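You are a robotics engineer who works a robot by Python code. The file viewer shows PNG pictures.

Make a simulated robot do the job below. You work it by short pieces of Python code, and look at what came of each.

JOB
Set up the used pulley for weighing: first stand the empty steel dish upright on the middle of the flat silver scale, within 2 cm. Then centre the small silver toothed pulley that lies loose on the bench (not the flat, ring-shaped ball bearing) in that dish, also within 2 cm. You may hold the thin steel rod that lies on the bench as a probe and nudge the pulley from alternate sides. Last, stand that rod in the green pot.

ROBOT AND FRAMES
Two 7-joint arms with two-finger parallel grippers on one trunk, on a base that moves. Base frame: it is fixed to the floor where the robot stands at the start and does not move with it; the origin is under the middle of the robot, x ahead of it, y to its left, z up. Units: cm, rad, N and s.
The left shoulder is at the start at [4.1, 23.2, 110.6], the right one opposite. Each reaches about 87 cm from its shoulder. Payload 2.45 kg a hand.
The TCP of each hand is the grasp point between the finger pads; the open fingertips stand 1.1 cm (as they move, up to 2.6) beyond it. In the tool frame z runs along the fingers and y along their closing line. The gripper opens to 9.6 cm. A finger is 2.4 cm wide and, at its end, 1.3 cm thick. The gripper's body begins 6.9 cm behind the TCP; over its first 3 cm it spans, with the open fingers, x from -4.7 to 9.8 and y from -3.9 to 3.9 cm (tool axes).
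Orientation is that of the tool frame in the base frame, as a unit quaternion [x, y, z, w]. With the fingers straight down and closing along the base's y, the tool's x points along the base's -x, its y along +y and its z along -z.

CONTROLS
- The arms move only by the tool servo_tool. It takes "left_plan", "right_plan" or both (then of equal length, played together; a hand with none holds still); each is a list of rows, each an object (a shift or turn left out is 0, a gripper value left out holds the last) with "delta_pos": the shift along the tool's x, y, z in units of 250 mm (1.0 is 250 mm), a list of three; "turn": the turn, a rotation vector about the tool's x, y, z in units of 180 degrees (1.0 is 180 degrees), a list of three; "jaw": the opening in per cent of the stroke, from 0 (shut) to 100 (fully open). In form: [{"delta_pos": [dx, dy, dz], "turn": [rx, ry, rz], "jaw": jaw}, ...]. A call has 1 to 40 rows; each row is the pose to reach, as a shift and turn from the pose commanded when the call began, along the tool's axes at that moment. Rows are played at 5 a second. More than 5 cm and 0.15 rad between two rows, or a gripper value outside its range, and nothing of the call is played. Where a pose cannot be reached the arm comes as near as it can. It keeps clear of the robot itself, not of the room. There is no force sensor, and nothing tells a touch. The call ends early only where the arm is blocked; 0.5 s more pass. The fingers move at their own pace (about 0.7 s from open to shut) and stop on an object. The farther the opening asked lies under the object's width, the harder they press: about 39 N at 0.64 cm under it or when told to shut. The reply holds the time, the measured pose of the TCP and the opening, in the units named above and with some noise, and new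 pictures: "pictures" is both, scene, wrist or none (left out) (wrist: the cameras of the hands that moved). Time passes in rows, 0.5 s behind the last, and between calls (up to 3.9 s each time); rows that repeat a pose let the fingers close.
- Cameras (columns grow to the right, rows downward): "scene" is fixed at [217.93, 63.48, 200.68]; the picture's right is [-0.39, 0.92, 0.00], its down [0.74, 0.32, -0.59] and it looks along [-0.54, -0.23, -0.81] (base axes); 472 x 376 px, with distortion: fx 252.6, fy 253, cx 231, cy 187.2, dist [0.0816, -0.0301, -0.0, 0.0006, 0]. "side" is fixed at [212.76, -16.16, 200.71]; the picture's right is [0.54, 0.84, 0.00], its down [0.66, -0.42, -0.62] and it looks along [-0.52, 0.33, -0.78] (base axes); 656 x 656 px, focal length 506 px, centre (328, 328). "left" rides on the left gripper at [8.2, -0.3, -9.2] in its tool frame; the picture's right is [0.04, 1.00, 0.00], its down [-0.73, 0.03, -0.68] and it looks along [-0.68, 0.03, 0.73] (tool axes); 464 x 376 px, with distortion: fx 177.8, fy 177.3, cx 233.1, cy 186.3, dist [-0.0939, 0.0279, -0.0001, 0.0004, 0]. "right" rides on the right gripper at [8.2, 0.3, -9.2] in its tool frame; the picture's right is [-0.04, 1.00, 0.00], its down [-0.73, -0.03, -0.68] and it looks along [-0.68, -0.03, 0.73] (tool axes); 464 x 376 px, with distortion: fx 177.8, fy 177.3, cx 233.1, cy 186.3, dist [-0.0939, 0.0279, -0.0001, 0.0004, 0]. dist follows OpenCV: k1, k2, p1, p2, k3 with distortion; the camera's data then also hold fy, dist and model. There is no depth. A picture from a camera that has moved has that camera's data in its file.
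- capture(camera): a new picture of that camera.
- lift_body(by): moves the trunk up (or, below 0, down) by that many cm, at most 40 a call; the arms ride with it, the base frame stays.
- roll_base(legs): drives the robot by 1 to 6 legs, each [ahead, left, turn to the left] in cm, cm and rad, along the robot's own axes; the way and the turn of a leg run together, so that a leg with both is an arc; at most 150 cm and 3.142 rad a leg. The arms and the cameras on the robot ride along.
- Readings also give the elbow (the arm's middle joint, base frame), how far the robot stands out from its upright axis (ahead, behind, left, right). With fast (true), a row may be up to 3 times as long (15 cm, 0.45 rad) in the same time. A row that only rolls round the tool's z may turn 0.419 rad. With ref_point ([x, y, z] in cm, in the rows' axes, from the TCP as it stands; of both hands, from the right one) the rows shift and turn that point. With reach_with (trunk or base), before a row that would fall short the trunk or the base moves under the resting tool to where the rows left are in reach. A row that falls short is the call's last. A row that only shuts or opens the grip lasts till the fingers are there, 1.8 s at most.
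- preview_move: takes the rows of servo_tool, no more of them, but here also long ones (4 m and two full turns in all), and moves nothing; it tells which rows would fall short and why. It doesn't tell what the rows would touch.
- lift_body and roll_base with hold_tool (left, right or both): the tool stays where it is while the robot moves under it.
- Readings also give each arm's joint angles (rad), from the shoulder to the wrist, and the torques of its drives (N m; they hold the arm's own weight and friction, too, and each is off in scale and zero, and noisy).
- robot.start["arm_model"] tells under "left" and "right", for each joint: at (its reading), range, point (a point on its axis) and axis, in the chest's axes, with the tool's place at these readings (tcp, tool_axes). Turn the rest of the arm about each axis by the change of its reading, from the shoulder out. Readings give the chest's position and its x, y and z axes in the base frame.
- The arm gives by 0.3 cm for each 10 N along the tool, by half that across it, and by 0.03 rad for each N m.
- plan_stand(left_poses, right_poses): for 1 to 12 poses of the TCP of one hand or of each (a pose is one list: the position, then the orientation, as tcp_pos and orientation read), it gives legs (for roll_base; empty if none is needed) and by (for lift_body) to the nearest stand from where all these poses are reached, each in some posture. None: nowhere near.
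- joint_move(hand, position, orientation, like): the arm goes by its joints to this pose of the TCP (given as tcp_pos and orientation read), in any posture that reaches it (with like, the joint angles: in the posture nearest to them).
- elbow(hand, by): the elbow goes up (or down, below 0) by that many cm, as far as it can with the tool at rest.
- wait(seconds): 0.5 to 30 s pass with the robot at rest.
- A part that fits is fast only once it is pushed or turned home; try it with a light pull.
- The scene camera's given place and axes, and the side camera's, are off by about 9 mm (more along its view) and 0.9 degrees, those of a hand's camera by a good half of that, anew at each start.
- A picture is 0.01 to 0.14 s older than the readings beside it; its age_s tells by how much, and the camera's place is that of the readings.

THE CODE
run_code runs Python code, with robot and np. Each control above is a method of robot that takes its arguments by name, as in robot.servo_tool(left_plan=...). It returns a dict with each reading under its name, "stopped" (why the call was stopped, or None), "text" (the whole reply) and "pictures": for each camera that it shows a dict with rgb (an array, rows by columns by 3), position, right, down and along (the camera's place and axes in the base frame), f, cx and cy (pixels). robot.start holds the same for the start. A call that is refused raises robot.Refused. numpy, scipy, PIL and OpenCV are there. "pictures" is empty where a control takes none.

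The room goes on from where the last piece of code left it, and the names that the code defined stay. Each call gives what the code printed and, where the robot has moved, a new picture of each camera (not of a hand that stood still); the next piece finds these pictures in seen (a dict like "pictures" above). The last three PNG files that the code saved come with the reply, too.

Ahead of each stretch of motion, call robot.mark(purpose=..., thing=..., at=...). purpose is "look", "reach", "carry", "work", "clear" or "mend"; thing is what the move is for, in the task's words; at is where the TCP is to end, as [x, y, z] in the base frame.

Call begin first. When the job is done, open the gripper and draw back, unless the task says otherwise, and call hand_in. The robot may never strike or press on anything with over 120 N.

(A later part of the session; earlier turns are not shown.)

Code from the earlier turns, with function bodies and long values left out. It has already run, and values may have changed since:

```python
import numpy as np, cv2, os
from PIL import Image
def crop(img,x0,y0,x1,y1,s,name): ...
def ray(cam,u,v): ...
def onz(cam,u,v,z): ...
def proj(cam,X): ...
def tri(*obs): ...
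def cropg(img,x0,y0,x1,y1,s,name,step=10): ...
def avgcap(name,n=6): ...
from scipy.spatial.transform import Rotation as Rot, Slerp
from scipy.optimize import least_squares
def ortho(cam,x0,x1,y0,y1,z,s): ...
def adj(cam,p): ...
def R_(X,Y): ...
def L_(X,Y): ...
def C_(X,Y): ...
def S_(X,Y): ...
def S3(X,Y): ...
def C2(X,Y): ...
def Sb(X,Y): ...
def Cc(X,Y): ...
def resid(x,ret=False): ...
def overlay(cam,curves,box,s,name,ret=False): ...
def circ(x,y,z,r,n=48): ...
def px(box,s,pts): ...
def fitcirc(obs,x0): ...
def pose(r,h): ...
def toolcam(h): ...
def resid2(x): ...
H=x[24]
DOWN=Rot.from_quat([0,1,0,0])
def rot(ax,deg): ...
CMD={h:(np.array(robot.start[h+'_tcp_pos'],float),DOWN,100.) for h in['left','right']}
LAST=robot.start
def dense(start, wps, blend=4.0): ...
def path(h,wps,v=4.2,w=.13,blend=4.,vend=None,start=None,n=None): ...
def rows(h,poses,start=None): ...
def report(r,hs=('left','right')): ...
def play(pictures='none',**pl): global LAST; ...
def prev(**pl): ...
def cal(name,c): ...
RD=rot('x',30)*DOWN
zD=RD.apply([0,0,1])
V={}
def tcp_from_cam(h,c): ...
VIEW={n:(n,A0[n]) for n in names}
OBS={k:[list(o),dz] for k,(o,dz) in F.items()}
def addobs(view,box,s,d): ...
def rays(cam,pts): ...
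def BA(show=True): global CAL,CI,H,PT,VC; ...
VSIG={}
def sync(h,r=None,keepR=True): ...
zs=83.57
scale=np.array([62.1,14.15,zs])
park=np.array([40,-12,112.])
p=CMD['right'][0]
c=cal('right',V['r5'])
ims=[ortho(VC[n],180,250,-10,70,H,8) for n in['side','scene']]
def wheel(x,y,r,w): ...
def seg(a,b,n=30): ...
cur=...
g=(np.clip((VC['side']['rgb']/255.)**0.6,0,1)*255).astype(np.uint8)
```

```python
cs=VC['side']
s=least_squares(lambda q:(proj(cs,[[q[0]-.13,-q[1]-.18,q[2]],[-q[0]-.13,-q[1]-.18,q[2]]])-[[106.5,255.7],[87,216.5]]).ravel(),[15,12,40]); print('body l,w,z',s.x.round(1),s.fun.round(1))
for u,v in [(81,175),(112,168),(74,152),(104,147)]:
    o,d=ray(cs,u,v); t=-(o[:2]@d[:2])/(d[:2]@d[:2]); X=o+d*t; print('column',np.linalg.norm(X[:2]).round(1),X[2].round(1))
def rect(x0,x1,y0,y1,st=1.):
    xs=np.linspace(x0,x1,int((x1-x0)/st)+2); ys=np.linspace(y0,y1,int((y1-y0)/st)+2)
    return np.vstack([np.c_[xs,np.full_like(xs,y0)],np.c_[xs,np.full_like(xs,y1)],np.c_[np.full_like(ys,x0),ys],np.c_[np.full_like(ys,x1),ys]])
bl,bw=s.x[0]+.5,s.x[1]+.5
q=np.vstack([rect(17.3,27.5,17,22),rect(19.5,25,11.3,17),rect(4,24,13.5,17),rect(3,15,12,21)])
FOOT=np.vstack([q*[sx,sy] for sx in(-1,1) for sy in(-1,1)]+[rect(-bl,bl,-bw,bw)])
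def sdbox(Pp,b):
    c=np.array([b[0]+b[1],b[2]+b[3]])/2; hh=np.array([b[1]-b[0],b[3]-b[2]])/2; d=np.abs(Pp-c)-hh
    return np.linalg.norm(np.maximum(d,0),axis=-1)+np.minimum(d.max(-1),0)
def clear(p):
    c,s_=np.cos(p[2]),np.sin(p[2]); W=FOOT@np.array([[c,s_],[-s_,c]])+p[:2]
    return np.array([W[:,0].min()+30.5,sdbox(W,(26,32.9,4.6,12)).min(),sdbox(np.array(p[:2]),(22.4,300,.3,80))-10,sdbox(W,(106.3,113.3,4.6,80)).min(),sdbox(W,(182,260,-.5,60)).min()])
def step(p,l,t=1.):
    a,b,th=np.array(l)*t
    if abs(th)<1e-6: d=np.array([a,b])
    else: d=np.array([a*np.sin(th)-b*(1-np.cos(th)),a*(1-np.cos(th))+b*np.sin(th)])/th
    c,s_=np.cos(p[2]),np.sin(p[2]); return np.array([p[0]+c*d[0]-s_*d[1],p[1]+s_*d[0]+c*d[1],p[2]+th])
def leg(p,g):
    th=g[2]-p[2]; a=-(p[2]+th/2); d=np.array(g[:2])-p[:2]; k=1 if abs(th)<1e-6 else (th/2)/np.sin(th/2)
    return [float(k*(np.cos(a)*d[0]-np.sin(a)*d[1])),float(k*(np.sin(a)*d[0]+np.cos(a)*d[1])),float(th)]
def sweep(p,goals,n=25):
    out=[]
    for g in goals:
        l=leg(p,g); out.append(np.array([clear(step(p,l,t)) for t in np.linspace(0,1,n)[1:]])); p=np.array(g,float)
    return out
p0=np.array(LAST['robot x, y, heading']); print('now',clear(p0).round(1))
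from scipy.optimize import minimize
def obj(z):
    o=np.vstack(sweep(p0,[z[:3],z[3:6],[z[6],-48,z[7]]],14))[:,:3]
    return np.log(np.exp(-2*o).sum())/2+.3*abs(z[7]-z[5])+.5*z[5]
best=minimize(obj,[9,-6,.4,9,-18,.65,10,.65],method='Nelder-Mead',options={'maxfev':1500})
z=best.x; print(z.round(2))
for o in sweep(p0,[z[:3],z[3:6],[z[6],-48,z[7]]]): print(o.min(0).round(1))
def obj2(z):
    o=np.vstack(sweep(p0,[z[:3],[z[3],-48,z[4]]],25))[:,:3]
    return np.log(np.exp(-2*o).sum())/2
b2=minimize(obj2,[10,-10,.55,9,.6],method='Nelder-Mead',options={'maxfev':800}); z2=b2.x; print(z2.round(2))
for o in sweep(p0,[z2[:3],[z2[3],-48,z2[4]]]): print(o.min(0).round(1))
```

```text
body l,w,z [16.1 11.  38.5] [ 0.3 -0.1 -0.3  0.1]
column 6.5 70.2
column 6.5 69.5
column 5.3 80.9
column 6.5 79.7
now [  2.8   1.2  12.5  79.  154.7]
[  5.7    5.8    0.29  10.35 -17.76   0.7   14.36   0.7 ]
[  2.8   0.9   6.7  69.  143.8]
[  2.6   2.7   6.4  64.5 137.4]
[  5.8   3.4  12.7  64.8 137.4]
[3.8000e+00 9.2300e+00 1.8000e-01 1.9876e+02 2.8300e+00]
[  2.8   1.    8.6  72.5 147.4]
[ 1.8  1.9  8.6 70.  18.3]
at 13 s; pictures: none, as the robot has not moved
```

```python
def score(goals):
    p=p0; S=0; vals=[]
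    for g,o in zip(goals,sweep(p0,goals,14)):
        l=leg(p,g); L=np.hypot(l[0],l[1])+30*abs(l[2]); s_=S+L*np.linspace(0,1,14)[1:]
        vals.append(o[:,:3]/(0.6+0.025*np.minimum(s_,50))[:,None]); S+=L; p=np.array(g)
    v=np.vstack(vals); return np.log(np.exp(-4*v).sum())/4+.008*S
for init in ([5,4,.25,10,-12,.65,11],[4,0,.3,9,-12,.6,10]):
    b=minimize(lambda z:score([z[:3],z[3:6],[z[6],-48,z[5]]]),init,method='Nelder-Mead',options={'maxfev':900}); z=b.x; print(z.round(2),b.fun)
    for o in sweep(p0,[z[:3],z[3:6],[z[6],-48,z[5]]],9): print(o[:,:3].T.round(1))
b=minimize(lambda z:score([z[:3],[z[3],-48,z[2]]]),[8,-4,.45,6],method='Nelder-Mead',options={'maxfev':600}); z=b.x; print(z.round(2),b.fun)
for o in sweep(p0,[z[:3],[z[3],-48,z[2]]],9): print(o[:,:3].T.round(1))
AM=robot.start['arm_model']
def fk(h,q):
    m=AM[h]; R=np.eye(3); t=np.zeros(3); pts=[]
    for i in range(7):
        a=np.array(m['axis'][i]); c=np.array(m['point'][i]); pts.append(R@c+t)
        Ri=Rot.from_rotvec(a/np.linalg.norm(a)*(q[i]-m['at'][i])).as_matrix()
        t=R@(c-Ri@c)+t; R=R@Ri
    return R@m['tcp']+t,R@np.array(m['tool_axes']).T,np.array(pts)
def chest(base,dz=0):
    Rb=Rot.from_euler('z',base[2]).as_matrix(); Rc=Rb@Rot.from_euler('y',.1).as_matrix()
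    return np.r_[base[:2],0]+Rb@[2.6,.3,110.9+dz],Rc
def ik(h,base,p,R,q0,dz=0):
    c,Rc=chest(base,dz); lo,hi=np.array(AM[h]['range']).T; pl=Rc.T@(p-c); Rl=Rc.T@R.as_matrix()
    def f(q):
        a,b,_=fk(h,q); return np.r_[a-pl,30*Rot.from_matrix(Rl.T@b).as_rotvec(),.15*(q-q0),.15*((q-(lo+hi)/2)/(hi-lo)*2)**5]
    s=least_squares(f,np.clip(q0,lo+.01,hi-.01),bounds=(lo,hi)); return s.x,np.linalg.norm(s.fun[:6]),Rc@fk(h,s.x)[2][3]+c
qL=np.array(LAST['left_joint angles'])
for base in [(185,-42,.62),(178,-36,.3),(172,-32,0),(195,-42,.62)]:
    for yaw in (35,60,90):
        q,e,el=ik('left',np.array(base),np.array([212.5,31,84.6]),rot('z',yaw)*DOWN,qL); print(base,yaw,q.round(2),round(e,2),el.round(0))
```

```text
[  6.67   0.13   0.44  10.51 -11.54   0.74  10.48] -0.7832003011001601
[[ 2.5  2.3  2.1  2.1  2.1  2.3  2.5  2.9]
 [ 1.1  1.9  3.   4.2  5.5  4.8  3.9  2.8]
 [11.7 10.8 10.   9.1  8.3  7.4  6.6  5.7]]
[[2.9 3.  3.2 3.6 4.  4.5 5.1 5.9]
 [3.1 3.3 3.7 4.  4.4 4.8 5.1 4.9]
 [5.5 5.4 5.4 5.5 5.7 6.  6.3 6.8]]
[[ 5.9  5.9  5.9  5.8  5.8  5.8  5.8  5.8]
 [ 4.6  4.6  6.5  7.4 10.2 13.2 16.6 20.4]
 [10.3 14.1 18.1 22.3 26.6 31.  35.3 39.7]]
[  6.71  -0.     0.45  10.46 -11.49   0.74  10.5 ] -0.7831045935498933
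[[ 2.5  2.2  2.1  2.1  2.1  2.3  2.5  2.9]
 [ 1.1  1.9  3.   4.2  5.4  4.8  3.9  2.8]
 [11.7 10.8 10.   9.1  8.3  7.4  6.5  5.7]]
[[2.9 3.  3.3 3.6 4.  4.5 5.1 5.8]
 [3.1 3.4 3.7 4.  4.4 4.8 5.1 4.9]
 [5.5 5.4 5.4 5.5 5.7 6.  6.3 6.8]]
[[ 5.8  5.8  5.8  5.8  5.8  5.8  5.8  5.9]
 [ 4.6  4.6  6.5  7.3 10.1 13.2 16.6 20.4]
 [10.2 14.1 18.1 22.3 26.6 30.9 35.3 39.7]]
[ 9.12 -4.49  0.62  9.08] -0.633103305326163
[[ 2.2  1.8  1.7  1.7  2.1  2.6  3.4  4.5]
 [ 1.2  1.7  2.7  3.7  4.7  4.6  3.5  2.5]
 [11.6 10.6  9.6  8.5  7.5  6.4  5.3  4.1]]
[[ 4.5  4.4  4.4  4.4  4.4  4.4  4.4  4.4]
 [ 3.6  3.1  3.5  4.5  7.3 10.7 15.2 20.1]
 [ 6.8 10.5 14.9 19.7 24.6 29.7 34.9 40.1]]
(185, -42, 0.62) 35 [-1.15  2.57  0.49  0.92  2.41 -1.08 -0.02] 2.0 [188.  10. 118.]
(185, -42, 0.62) 60 [-1.15  2.57  0.49  0.92  2.41 -1.08  0.41] 2.0 [188.  10. 118.]
(185, -42, 0.62) 90 [-1.15  2.57  0.49  0.92  2.41 -1.08  0.94] 2.0 [188.  10. 118.]
(178, -36, 0.3) 35 [-0.95  2.24  0.39  1.22  2.21 -1.04  0.25] 0.0 [187.  19. 120.]
(178, -36, 0.3) 60 [-0.94  2.25  0.36  1.22  2.24 -1.03  0.67] 0.0 [187.  18. 120.]
(178, -36, 0.3) 90 [-0.93  2.27  0.32  1.22  2.28 -1.02  1.18] 0.0 [188.  18. 120.]
(172, -32, 0) 35 [ 0.41  1.38 -0.26  1.42  1.38 -1.6   0.51] 0.0 [181.  25. 105.]
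(172, -32, 0) 60 [ 0.41  1.37 -0.25  1.42  1.38 -1.6   0.95] 0.0 [181.  25. 105.]
(172, -32, 0) 90 [ 0.4   1.37 -0.24  1.42  1.37 -1.61  1.47] 0.0 [181.  25. 105.]
(195, -42, 0.62) 35 [-1.04  2.34  0.48  1.14  2.24 -1.07 -0.01] 0.0 [191.  12. 119.]
(195, -42, 0.62) 60 [-1.04  2.35  0.46  1.14  2.26 -1.06  0.42] 0.0 [191.  12. 119.]
(195, -42, 0.62) 90 [-1.03  2.37  0.43  1.14  2.29 -1.04  0.93] 0.0 [191.  12. 119.]
at 13 s; pictures: none, as the robot has not moved
```

```python
robot.mark(purpose='reach',thing='small silver toothed pulley',at=[212.5,31.0,84.6])
g1=[6.7,0.1,0.44]; l1=leg(p0,g1); print(l1)
r=robot.roll_base(legs=[l1]); LAST=r; print(r['text'])
p1=np.array(r['robot x, y, heading']); print(clear(p1).round(1))
```

```text
[6.778458290097465, -1.2371661021898457, 0.437]
clock: 15.1
left_tcp_pos: [22.8, 49.4, 120.94]
left_orientation: [-0.216, 0.976, -0.001, -0.001]
left_grip_width: 9.61
left_joint angles: [0.12, 2.248, 0.428, 1.803, 2.349, -1.765, 0.456]
left_joint torques: [8.75, 9.42, 6.14, -5.2, 0.15, 0.0, -0.22]
left_elbow: [-8.33, 47.37, 133.35]
right_tcp_pos: [48.13, 6.07, 111.94]
right_orientation: [-0.214, 0.977, 0.001, 0.0]
right_grip_width: 5.78
right_joint angles: [2.258, 0.654, -1.62, 1.918, -1.021, 1.695, -1.847]
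right_joint torques: [14.71, -2.37, 6.91, -2.86, 0.13, -0.08, -0.13]
right_elbow: [50.2, -25.55, 127.32]
trunk travel left (down, up): [-27.9, 28.7]
robot x, y, heading: [7.1, 0.4, 0.433]
stands out: [44.5, 30.5, 57.5, 48.0]
chest position: [8.88, 1.47, 111.12]
chest axes: [[0.9023, 0.4198, -0.0978], [-0.4219, 0.9066, -0.0012], [0.0882, 0.0424, 0.9952]]
[  3.4   2.3   5.3  66.2 140.9]
at 15 s; pictures: scene, right, left, side
```

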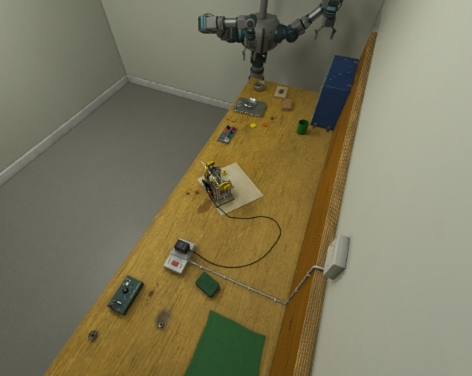

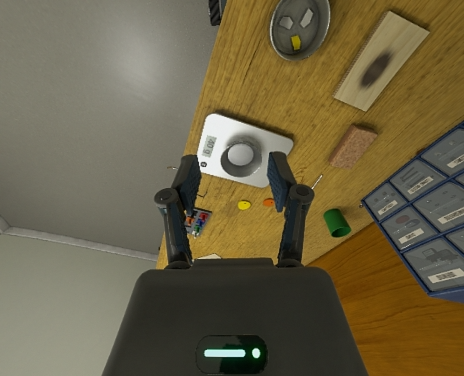

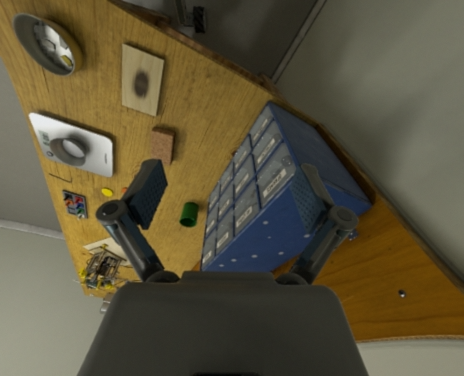

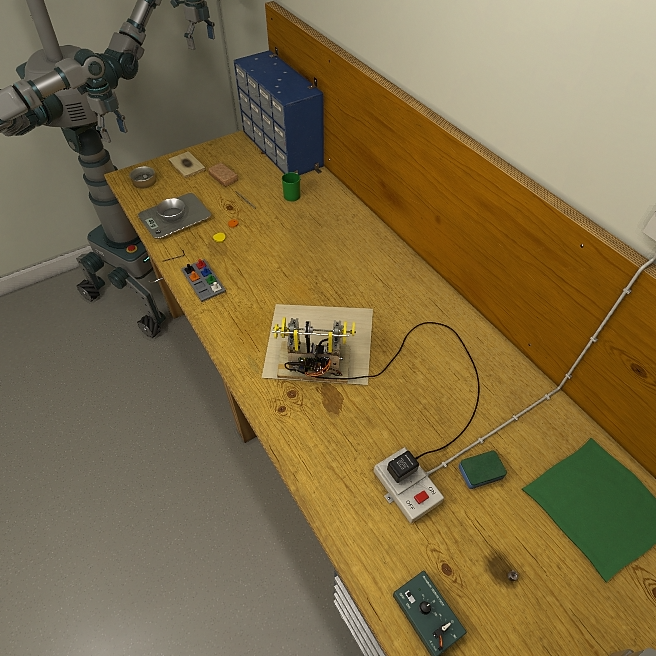

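```python
V['l6'],_=avgcap('left',4); V['r6'],_=avgcap('right',4)
goals=[[10.3,-11.5,.74],[10.3,-44,.74]]
for o in sweep(p1,goals,12): print(o.min(0).round(1))
legs=[leg(p1,goals[0]),leg(np.array(goals[0]),goals[1])]; print(legs)
r=robot.roll_base(legs=legs); LAST=r; report(r,[]); 
p2=np.array(r['robot x, y, heading']); print(clear(p2).round(1))
```

```text
[  3.3   2.6   5.1  62.4 136.8]
[  5.7   4.9   9.1  63.1 137.1]
[[-3.9362615571371147, -11.7283472350521, 0.307], [-21.914357127914712, -24.000228158711607, 0.0]]
t 18.9 stopped None base [10.03, -44.0, 0.744] chest [11.87, -42.4, 111.23] out [44.5, 30.9, 57.4, 48.0]
[  5.4  17.4  36.   76.6 142.9]
at 19 s; pictures: scene, right, left, side
```

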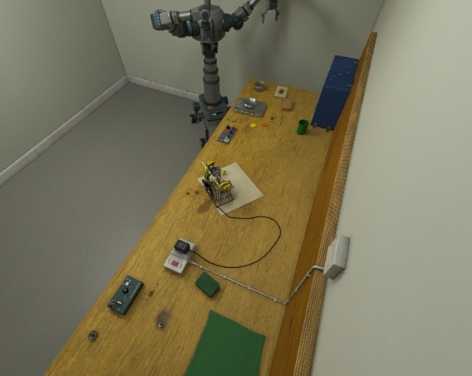

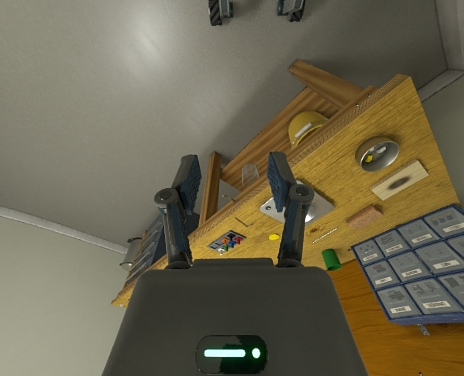

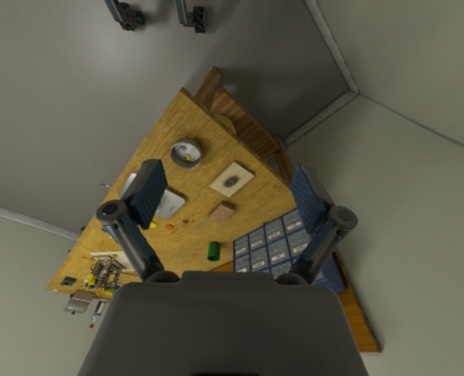

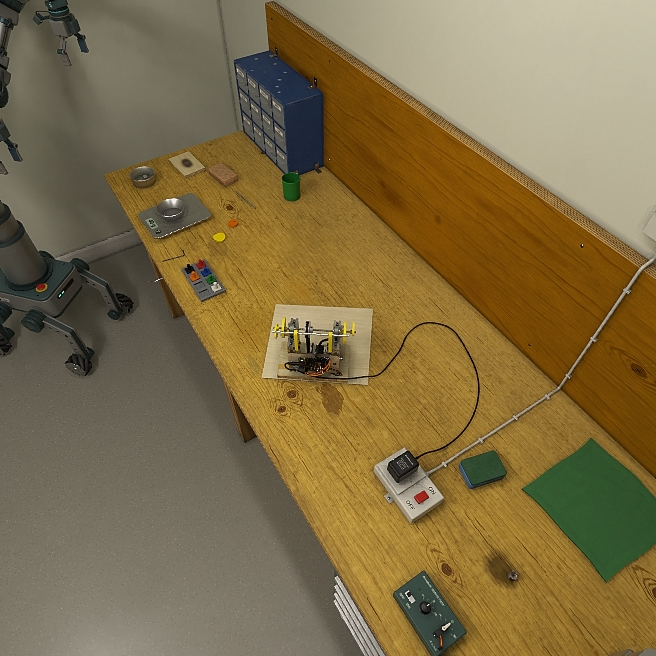

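```python
V['l7'],_=avgcap('left',4); V['r7'],_=avgcap('right',4)
cropg(V['l7']['rgb'],30,210,160,340,8,'a.png',10)
cropg(V['r7']['rgb'],95,130,290,320,6,'b.png',10)
c=cal('right',V['r7']); print('bin?',onz(c,131,247,0).round(0))
goals=[[60,-38,.2],[180,-35,.2]]
for o in sweep(p2,goals,20): print(o.min(0).round(1))
qL=np.array(LAST['left_joint angles'])
for base in [(180,-35,.2),(186,-35,.2),(180,-32,0.1)]:
    for yaw in (20,60):
        q=qL
        Rb=rot('z',np.degrees(base[2])); st=np.r_[base[:2],0]+Rb.apply([35.2,38,120.9])
        for t in np.linspace(0,1,12):
            q,e,el=ik('left',np.array(base),st*(1-t)+t*np.array([212.5,31,84.6]),rot('z',np.degrees(base[2])*(1-t)+t*yaw)*DOWN,q)
        print(base,st.round(0),yaw,q.round(2),round(e,2),el.round(0))
```

```text
bin? [310.   4.   0.]
[ 7.8 10.7 27.2 28.4 99.6]
[65.5 26.2 25.3 14.8  7.5]
(180, -35, 0.2) [207.   9. 121.] 20 [-0.69  1.99  0.25  1.42  2.   -1.08  0.11] 0.0 [186.  22. 119.]
(180, -35, 0.2) [207.   9. 121.] 60 [-0.68  2.    0.23  1.42  2.01 -1.07  0.8 ] 0.0 [186.  21. 119.]
(186, -35, 0.2) [213.   9. 121.] 20 [-0.25  1.78 -0.04  1.59  1.78 -1.18  0.16] 0.0 [184.  23. 117.]
(186, -35, 0.2) [213.   9. 121.] 60 [-0.25  1.8  -0.05  1.59  1.8  -1.16  0.86] 0.0 [184.  23. 117.]
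(180, -32, 0.1) [211.   9. 121.] 20 [-0.18  1.76 -0.09  1.61  1.76 -1.2   0.27] 0.0 [183.  26. 116.]
(180, -32, 0.1) [211.   9. 121.] 60 [-0.19  1.79 -0.1   1.61  1.78 -1.18  0.96] 0.0 [183.  26. 117.]
at 19 s; pictures: a.png, b.png
```

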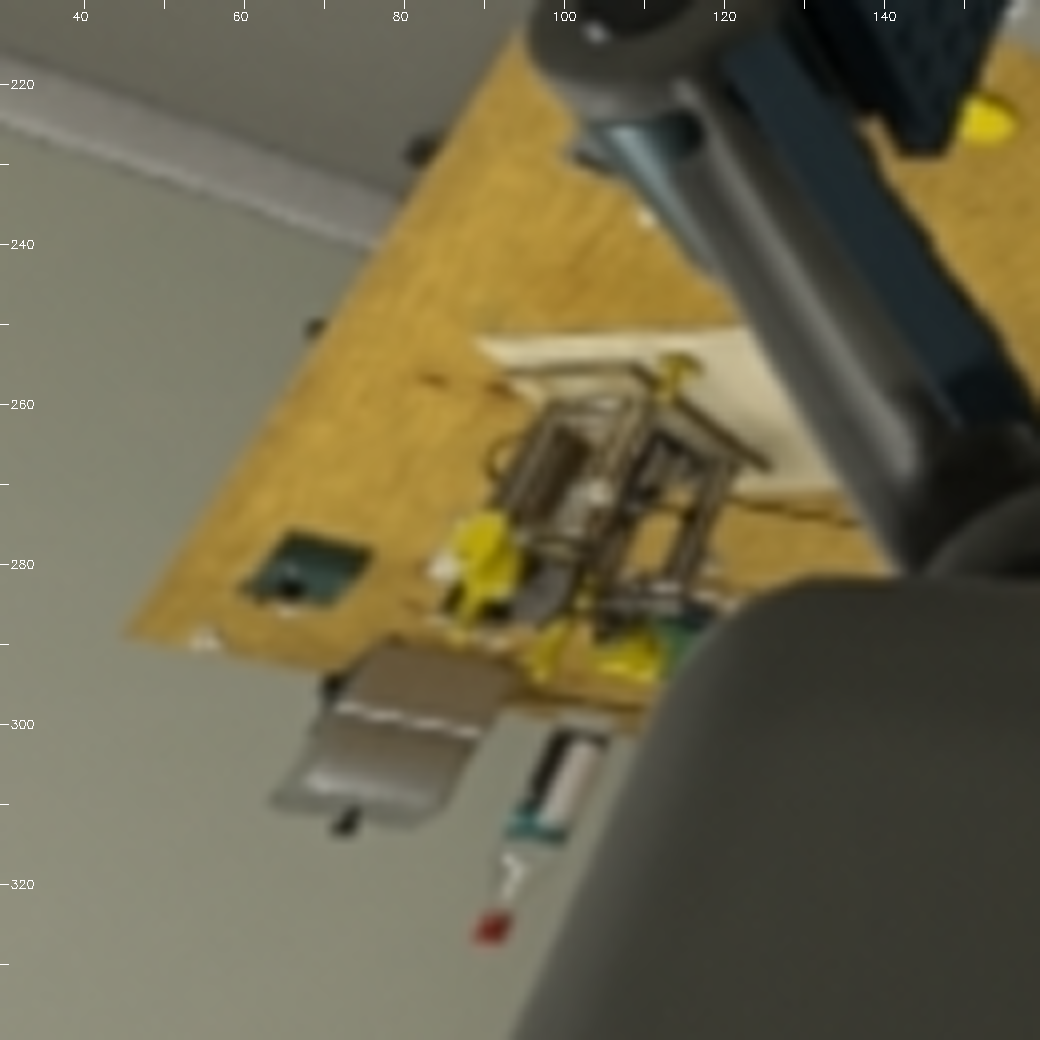

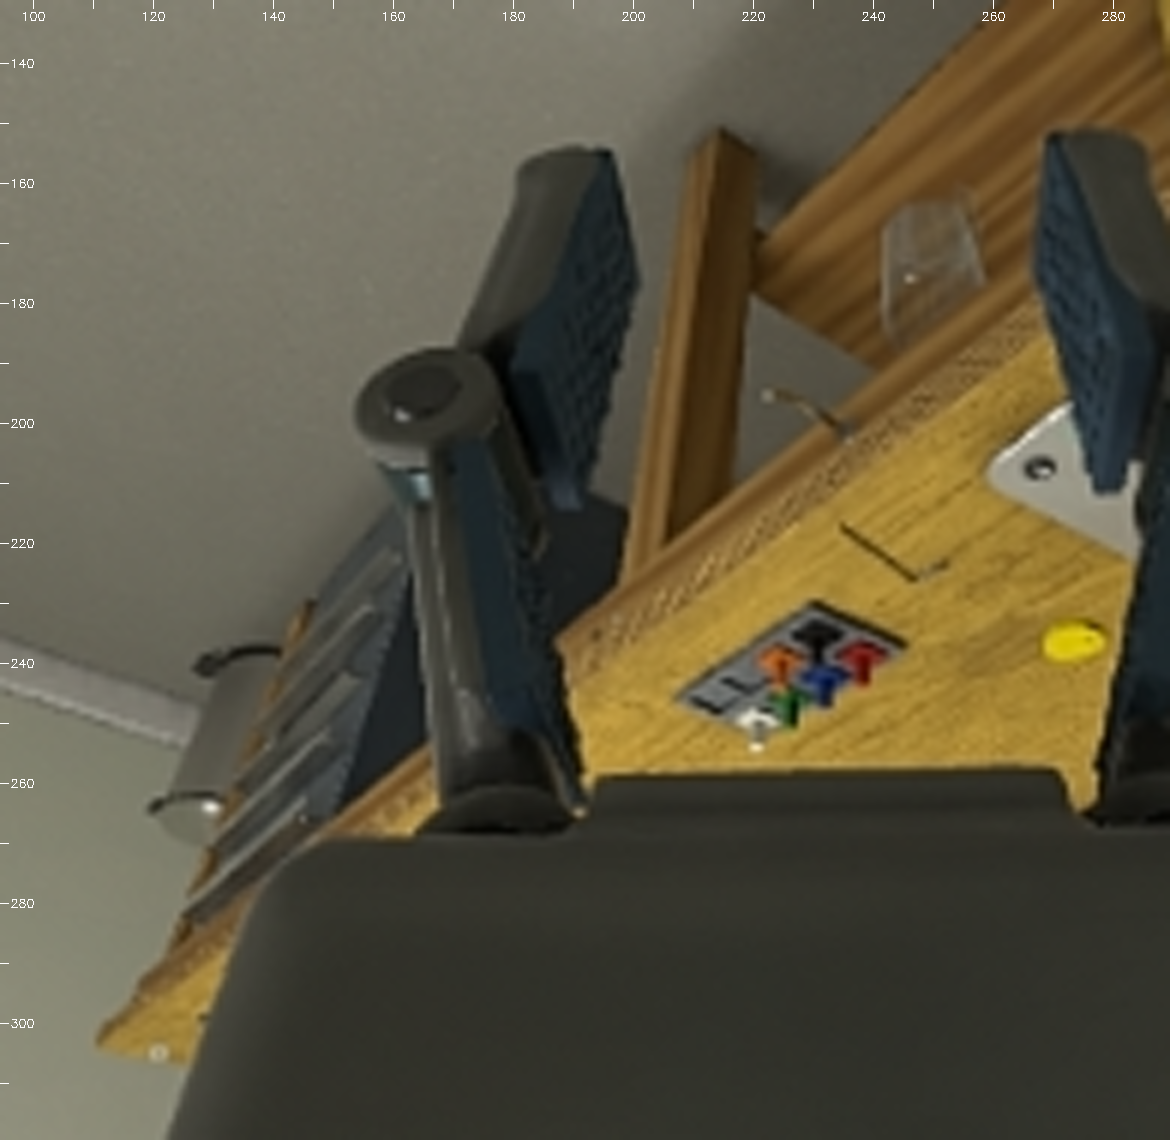

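```python
goals=[[60,-38,.15],[179,-34,.15]]
for o in sweep(p2,goals,20): print(o.min(0).round(1))
legs=[leg(p2,goals[0]),leg(np.array(goals[0]),goals[1])]; print(legs)
r=robot.roll_base(legs=legs); LAST=r; print(r['text'])
p3=np.array(r['robot x, y, heading']); print(clear(p3).round(1))
V['l8'],_=avgcap('left',5); V['r8'],_=avgcap('right',5)
Image.fromarray(np.hstack([ortho(cal('left',V['l8']),195,245,-5,55,H,10),ortho(cal('right',V['r8']),195,245,-5,55,H,10)])).save('a.png')
```

```text
[ 7.8 10.6 27.  28.  98.7]
[66.3 24.9 24.3 15.8  7.6]
[[48.36177974185134, -16.430141057836096, -0.594], [118.26151080428342, -13.828053452614139, 0.0]]
clock: 27.3
left_tcp_pos: [207.37, 5.5, 120.95]
left_orientation: [-0.067, 0.998, 0.0, -0.001]
left_grip_width: 9.61
left_joint angles: [0.122, 2.246, 0.426, 1.803, 2.347, -1.765, 0.456]
left_joint torques: [8.15, 9.98, 6.73, -5.11, 0.19, 0.14, -0.2]
left_elbow: [177.28, 12.9, 133.82]
right_tcp_pos: [218.65, -43.33, 111.93]
right_orientation: [-0.064, 0.998, 0.002, 0.0]
right_grip_width: 5.78
right_joint angles: [2.258, 0.653, -1.62, 1.92, -1.021, 1.695, -1.845]
right_joint torques: [14.77, -2.09, 7.81, -4.02, -0.01, -0.05, -0.25]
right_elbow: [211.49, -74.24, 127.11]
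trunk travel left (down, up): [-27.9, 28.7]
robot x, y, heading: [177.13, -36.5, 0.133]
stands out: [44.5, 29.7, 57.5, 48.0]
chest position: [180.0, -36.23, 111.21]
chest axes: [[0.9863, 0.1323, -0.0984], [-0.1331, 0.9911, -0.0011], [0.0974, 0.0142, 0.9951]]
[177.5 116.3  26.8  40.7  10.5]
at 27 s; pictures: scene, right, left, side, a.png
```

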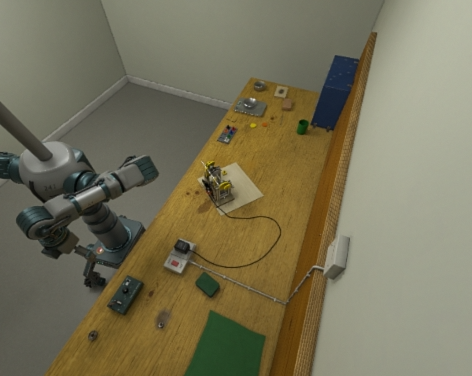

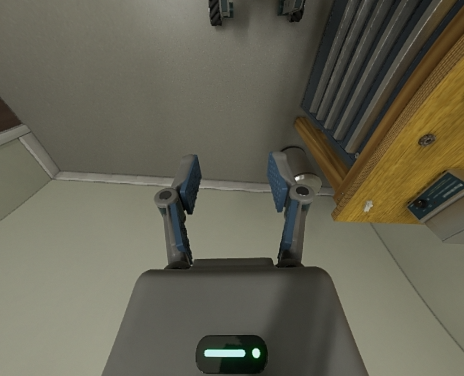

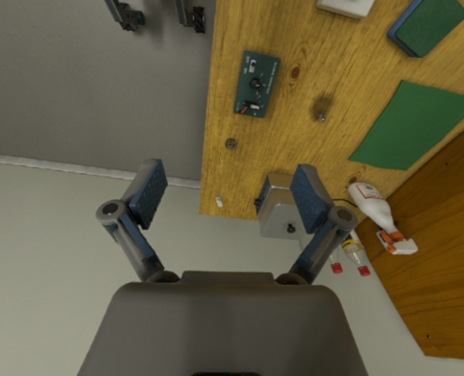

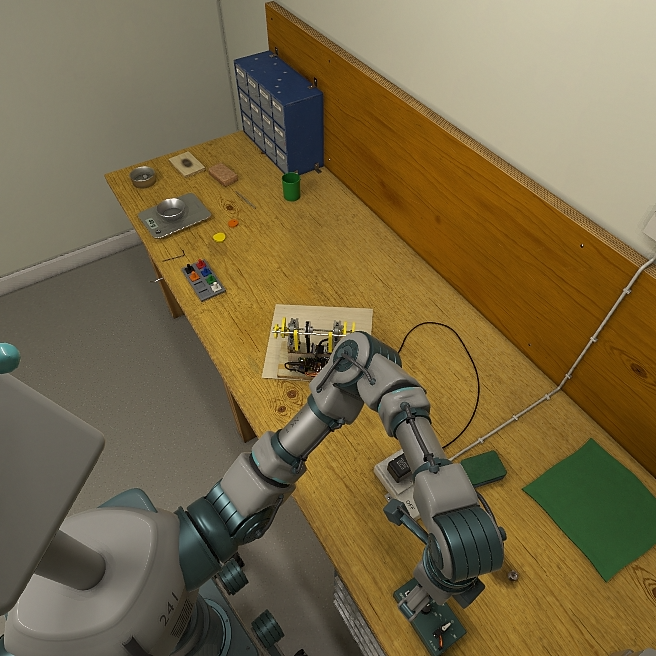

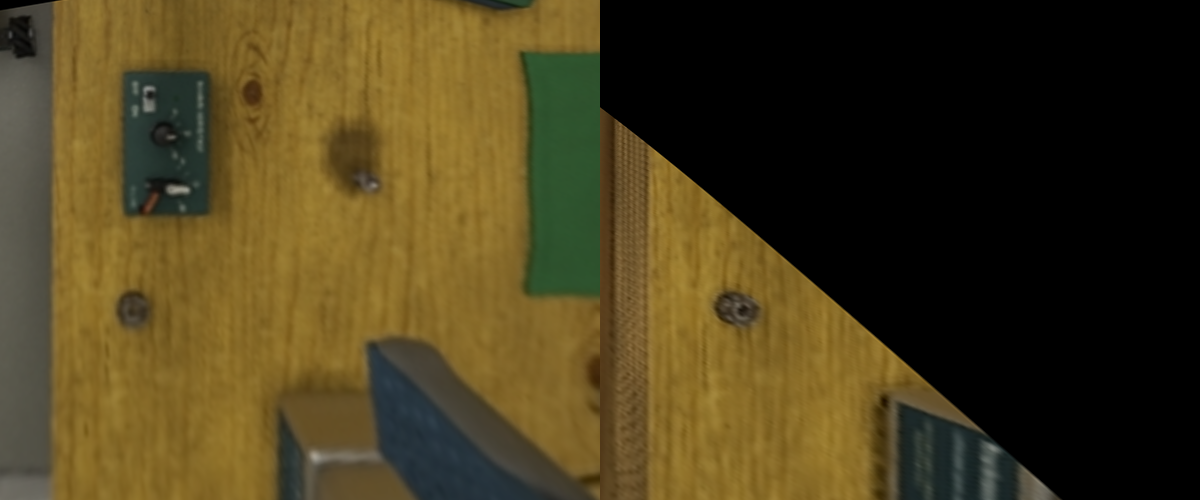

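```python
cropg(V['l8']['rgb'],200,40,360,220,6,'a.png',10)
cropg(V['r8']['rgb'],350,120,464,230,8,'b.png',10)
def resync(h,jaw=None):
    p,R=pose(LAST,h); CMD[h]=(p,R,CMD[h][2] if jaw is None else jaw)
resync('left'); resync('right')
RP=rot('z',8)*DOWN
prev(left=path('left',[([212.5,31,100],RP,50),([212.5,31,84.6],RP,45)],blend=8))
```

```text
{'left': 14} every row is in reach
at 27 s; pictures: scene, side, a.png, b.png
```

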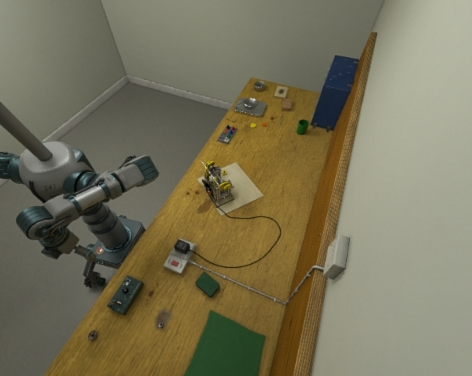

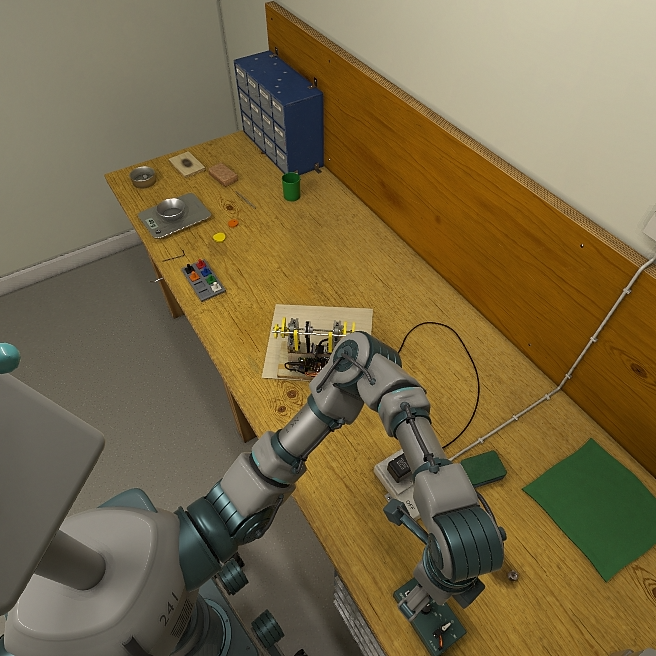

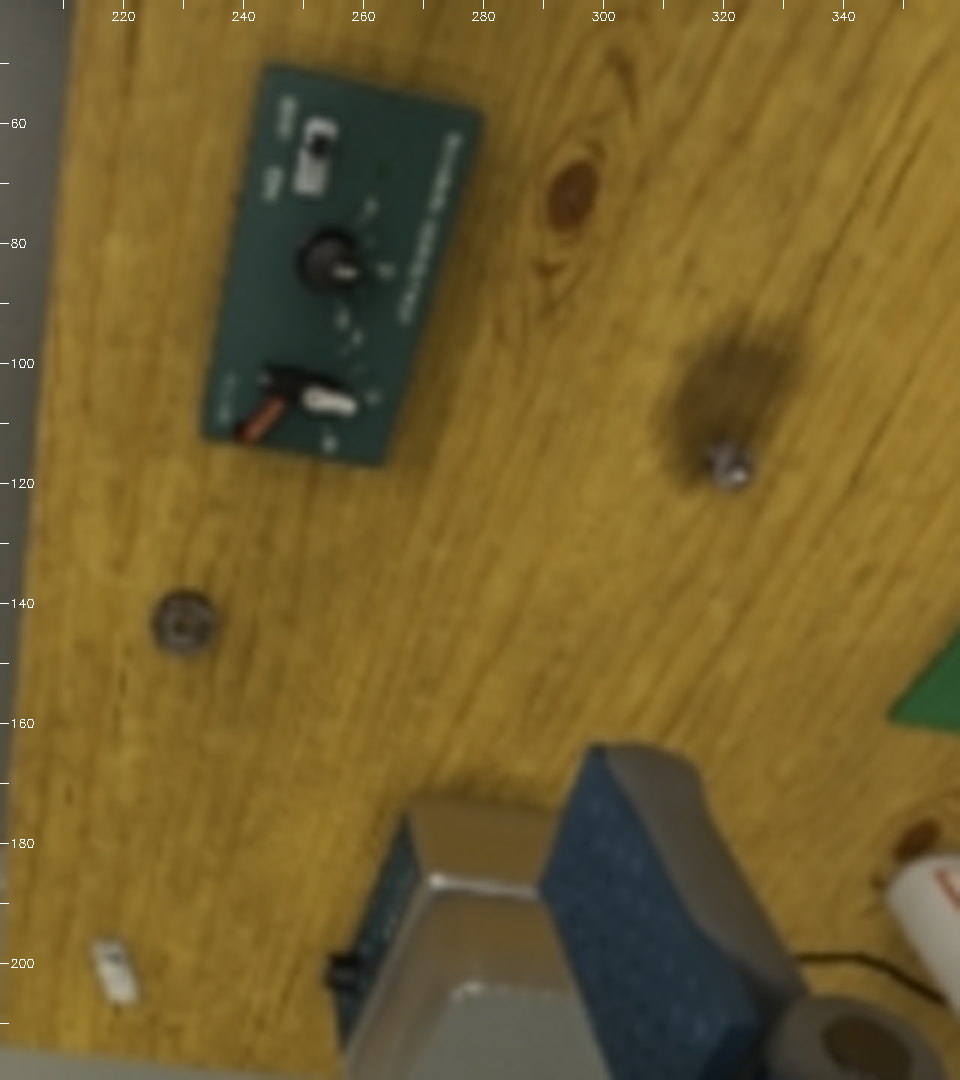

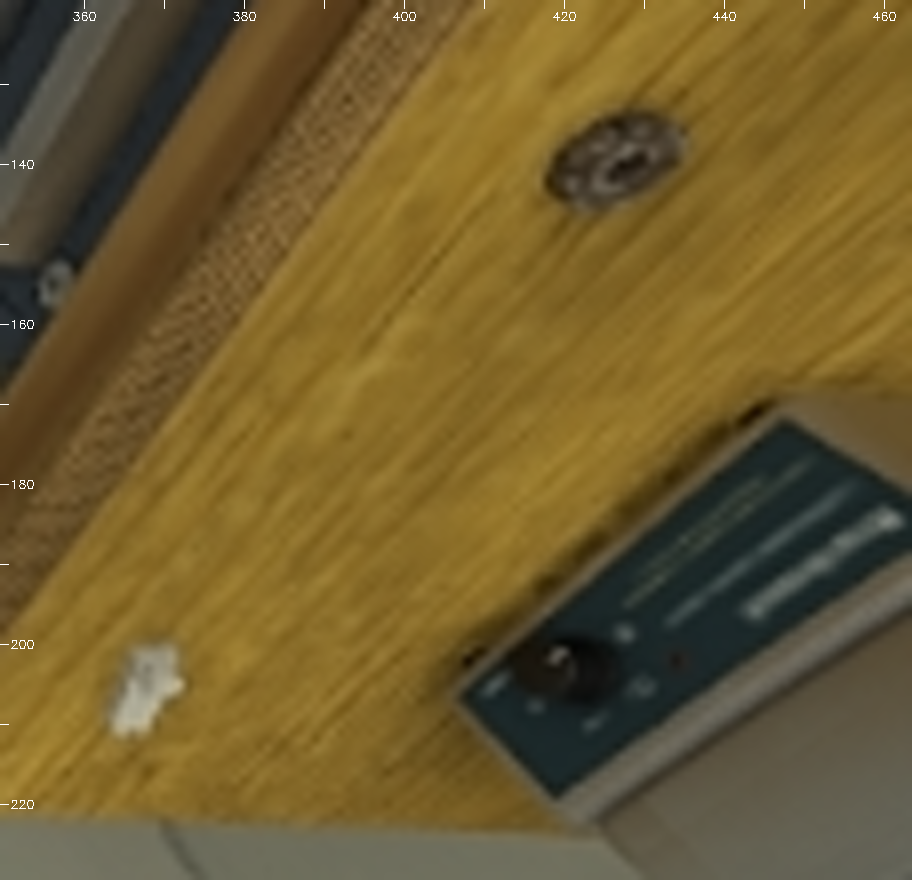

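```python
VIEW['l8']=('left',V['l8']); VIEW['r8']=('right',V['r8']); VSIG.update(l8=.12,r8=.12)
addobs('l8',(200,40),6,{'knot2':(573,198),'knob':(331,262),'bearing':(185,624),'white':(116,972)})
addobs('r8',(350,120),8,{'bearing':(616,160),'white':(145,690)})
addobs('scene',(40,240),5,{'bearing':(265,478)})
BA(['knot2','pulley','bearing'])
print(onz(VC['l8'],200+729/6-.5,40+466/6-.5,H+1.0))
pul=PT['pulley'].copy()
r=play(left=path('left',[([pul[0],pul[1],103],RP,55),([pul[0],pul[1],89.5],RP,45)],blend=10))
V['l9'],_=avgcap('left',5)
overlay(cal('left',V['l9']),[circ(pul[0],pul[1],H,.9,16),circ(pul[0],pul[1],H+1.6,.9,16)],(180,80,290,190),9,'a.png')
```

```text
scene [-0.06  0.52 -0.48] [0.24 0.66 0.04]
side [ 0.15 -0.14 -0.14] [-0.32 -0.02 -0.32]
left [ 0.23 -0.06  0.24] [-0.01  0.14  0.  ]
right [-0.    0.1  -0.72] [0.11 0.09 0.04]
H 81.72 0.15 cost 38.6 417
left [-0.    0.02 -0.01] [-0.08  0.   -0.01]
right [ 0.04  0.01 -0.01] [-0.04  0.15  0.  ]
r1 [ 0.   -0.    0.05] [ 0.04 -0.09 -0.04]
r4 [-0.1  -0.01 -0.09] [ 0.09 -0.01 -0.05]
r2 [0.01 0.   0.02] [-0.06 -0.06  0.03]
r5 [ 0. -0.  0.] [-0.01  0.06  0.05]
l8 [-0.   -0.02 -0.04] [ 0.03  0.01 -0.01]
r8 [-0.    0.    0.01] [ 0.   -0.02  0.  ]
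pulley [212.77  31.13  83.05] [0.22 0.26 0.44]
knot2 [204.11  20.3   81.72] [0.2  0.22 0.17]
bearing [225.74   8.29  81.97] [0.23 0.24 0.31]
rim [48.23  8.29 84.68  5.02]
bot [48.27  8.29 81.94  3.27]
[212.75144709  31.1243671   82.7174262 ]
t 30.8 stopped None base [177.1, -36.5, 0.133] chest [179.89, -36.11, 111.08] out [48.5, 29.8, 66.7, 48.0]
left [212.69  30.98  89.61] err [-0.08 -0.15  0.11] [-0.12  0.11 -0.32] grip 4.4 elbow [183.26, 20.07, 118.85] q [-0.534, 1.906, 0.267, 1.347, 1.937, -1.265, -0.129] tau [12.28, 14.08, 8.01, -3.29, 0.2, -0.02, -0.17]
at 31 s; pictures: scene, left, side, a.png
```

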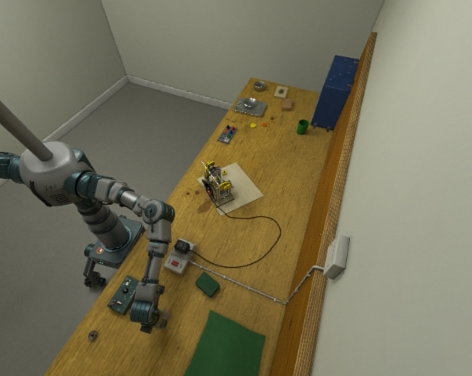

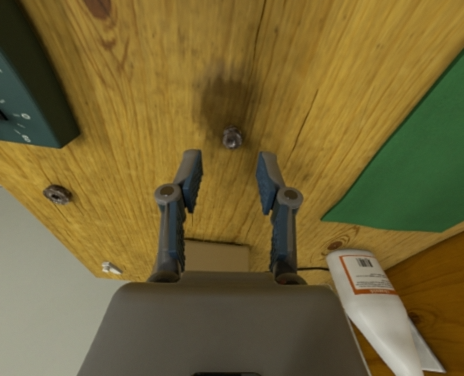

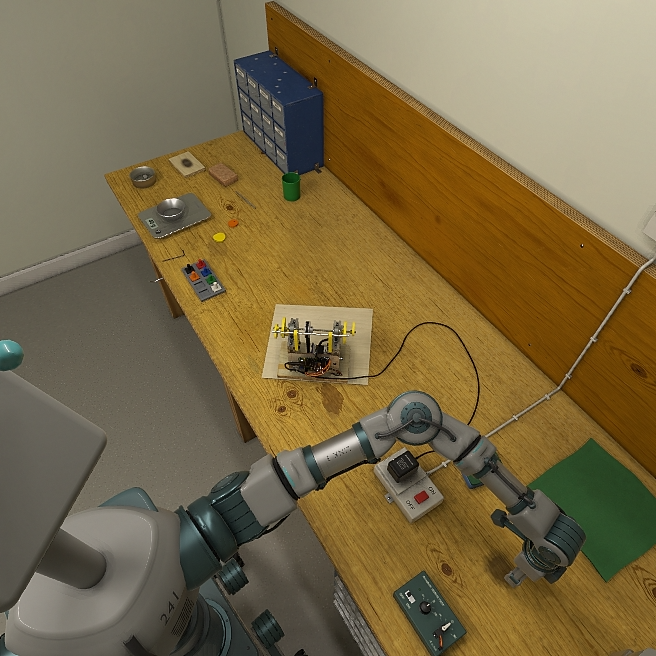

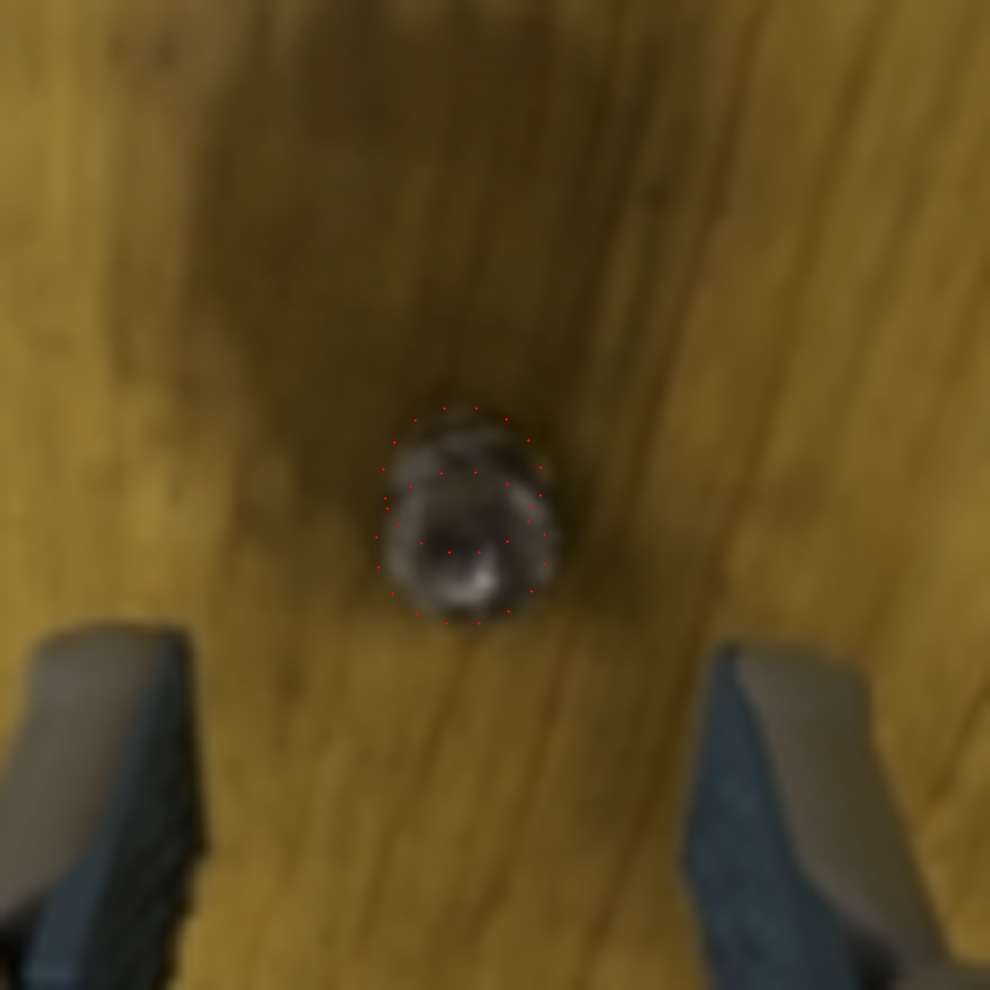

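```python
c=cal('left',V['l9']); print(onz(c,180+468/9-.5,80+546/9-.5,H+1.6))
gP=np.array([212.79,31.2,H+.35+2.65]); sync('left')
r=play(left=path('left',[(gP,RP,38)],v=2.2))
V['l10'],_=avgcap('left',4)
cropg(V['l10']['rgb'],180,110,290,220,8,'a.png',10)
if np.linalg.norm(pose(r,'left')[0]-gP)<.35:
    r=play(left=[(gP,RP,0)])
    V['l11'],_=avgcap('left',4)
    cropg(V['l11']['rgb'],180,110,290,220,8,'b.png',10)
```

```text
[212.69728597  31.19472191  83.3174262 ]
t 32.7 stopped None base [177.1, -36.5, 0.133] chest [179.9, -36.1, 111.08] out [48.7, 29.8, 66.8, 47.9]
left [212.75  31.29  84.78] err [-0.04  0.09  0.06] [-0.1  -0.24 -0.32] grip 3.66 elbow [185.27, 20.1, 117.87] q [-0.698, 1.918, 0.298, 1.321, 1.97, -1.14, -0.147] tau [13.06, 12.35, 7.62, -3.18, 0.28, -0.02, -0.19]
t 33.5 stopped None base [177.1, -36.5, 0.133] chest [179.89, -36.12, 111.08] out [48.7, 29.8, 66.8, 48.0]
left [212.84  31.06  84.74] err [ 0.05 -0.14  0.02] [-0.11 -0.12 -0.32] grip 1.79 elbow [184.76, 20.14, 118.08] q [-0.696, 1.918, 0.298, 1.323, 1.97, -1.141, -0.147] tau [12.92, 11.89, 6.9, -3.17, 0.22, 0.01, -0.18]
at 34 s; pictures: scene, left, side, a.png, b.png
```

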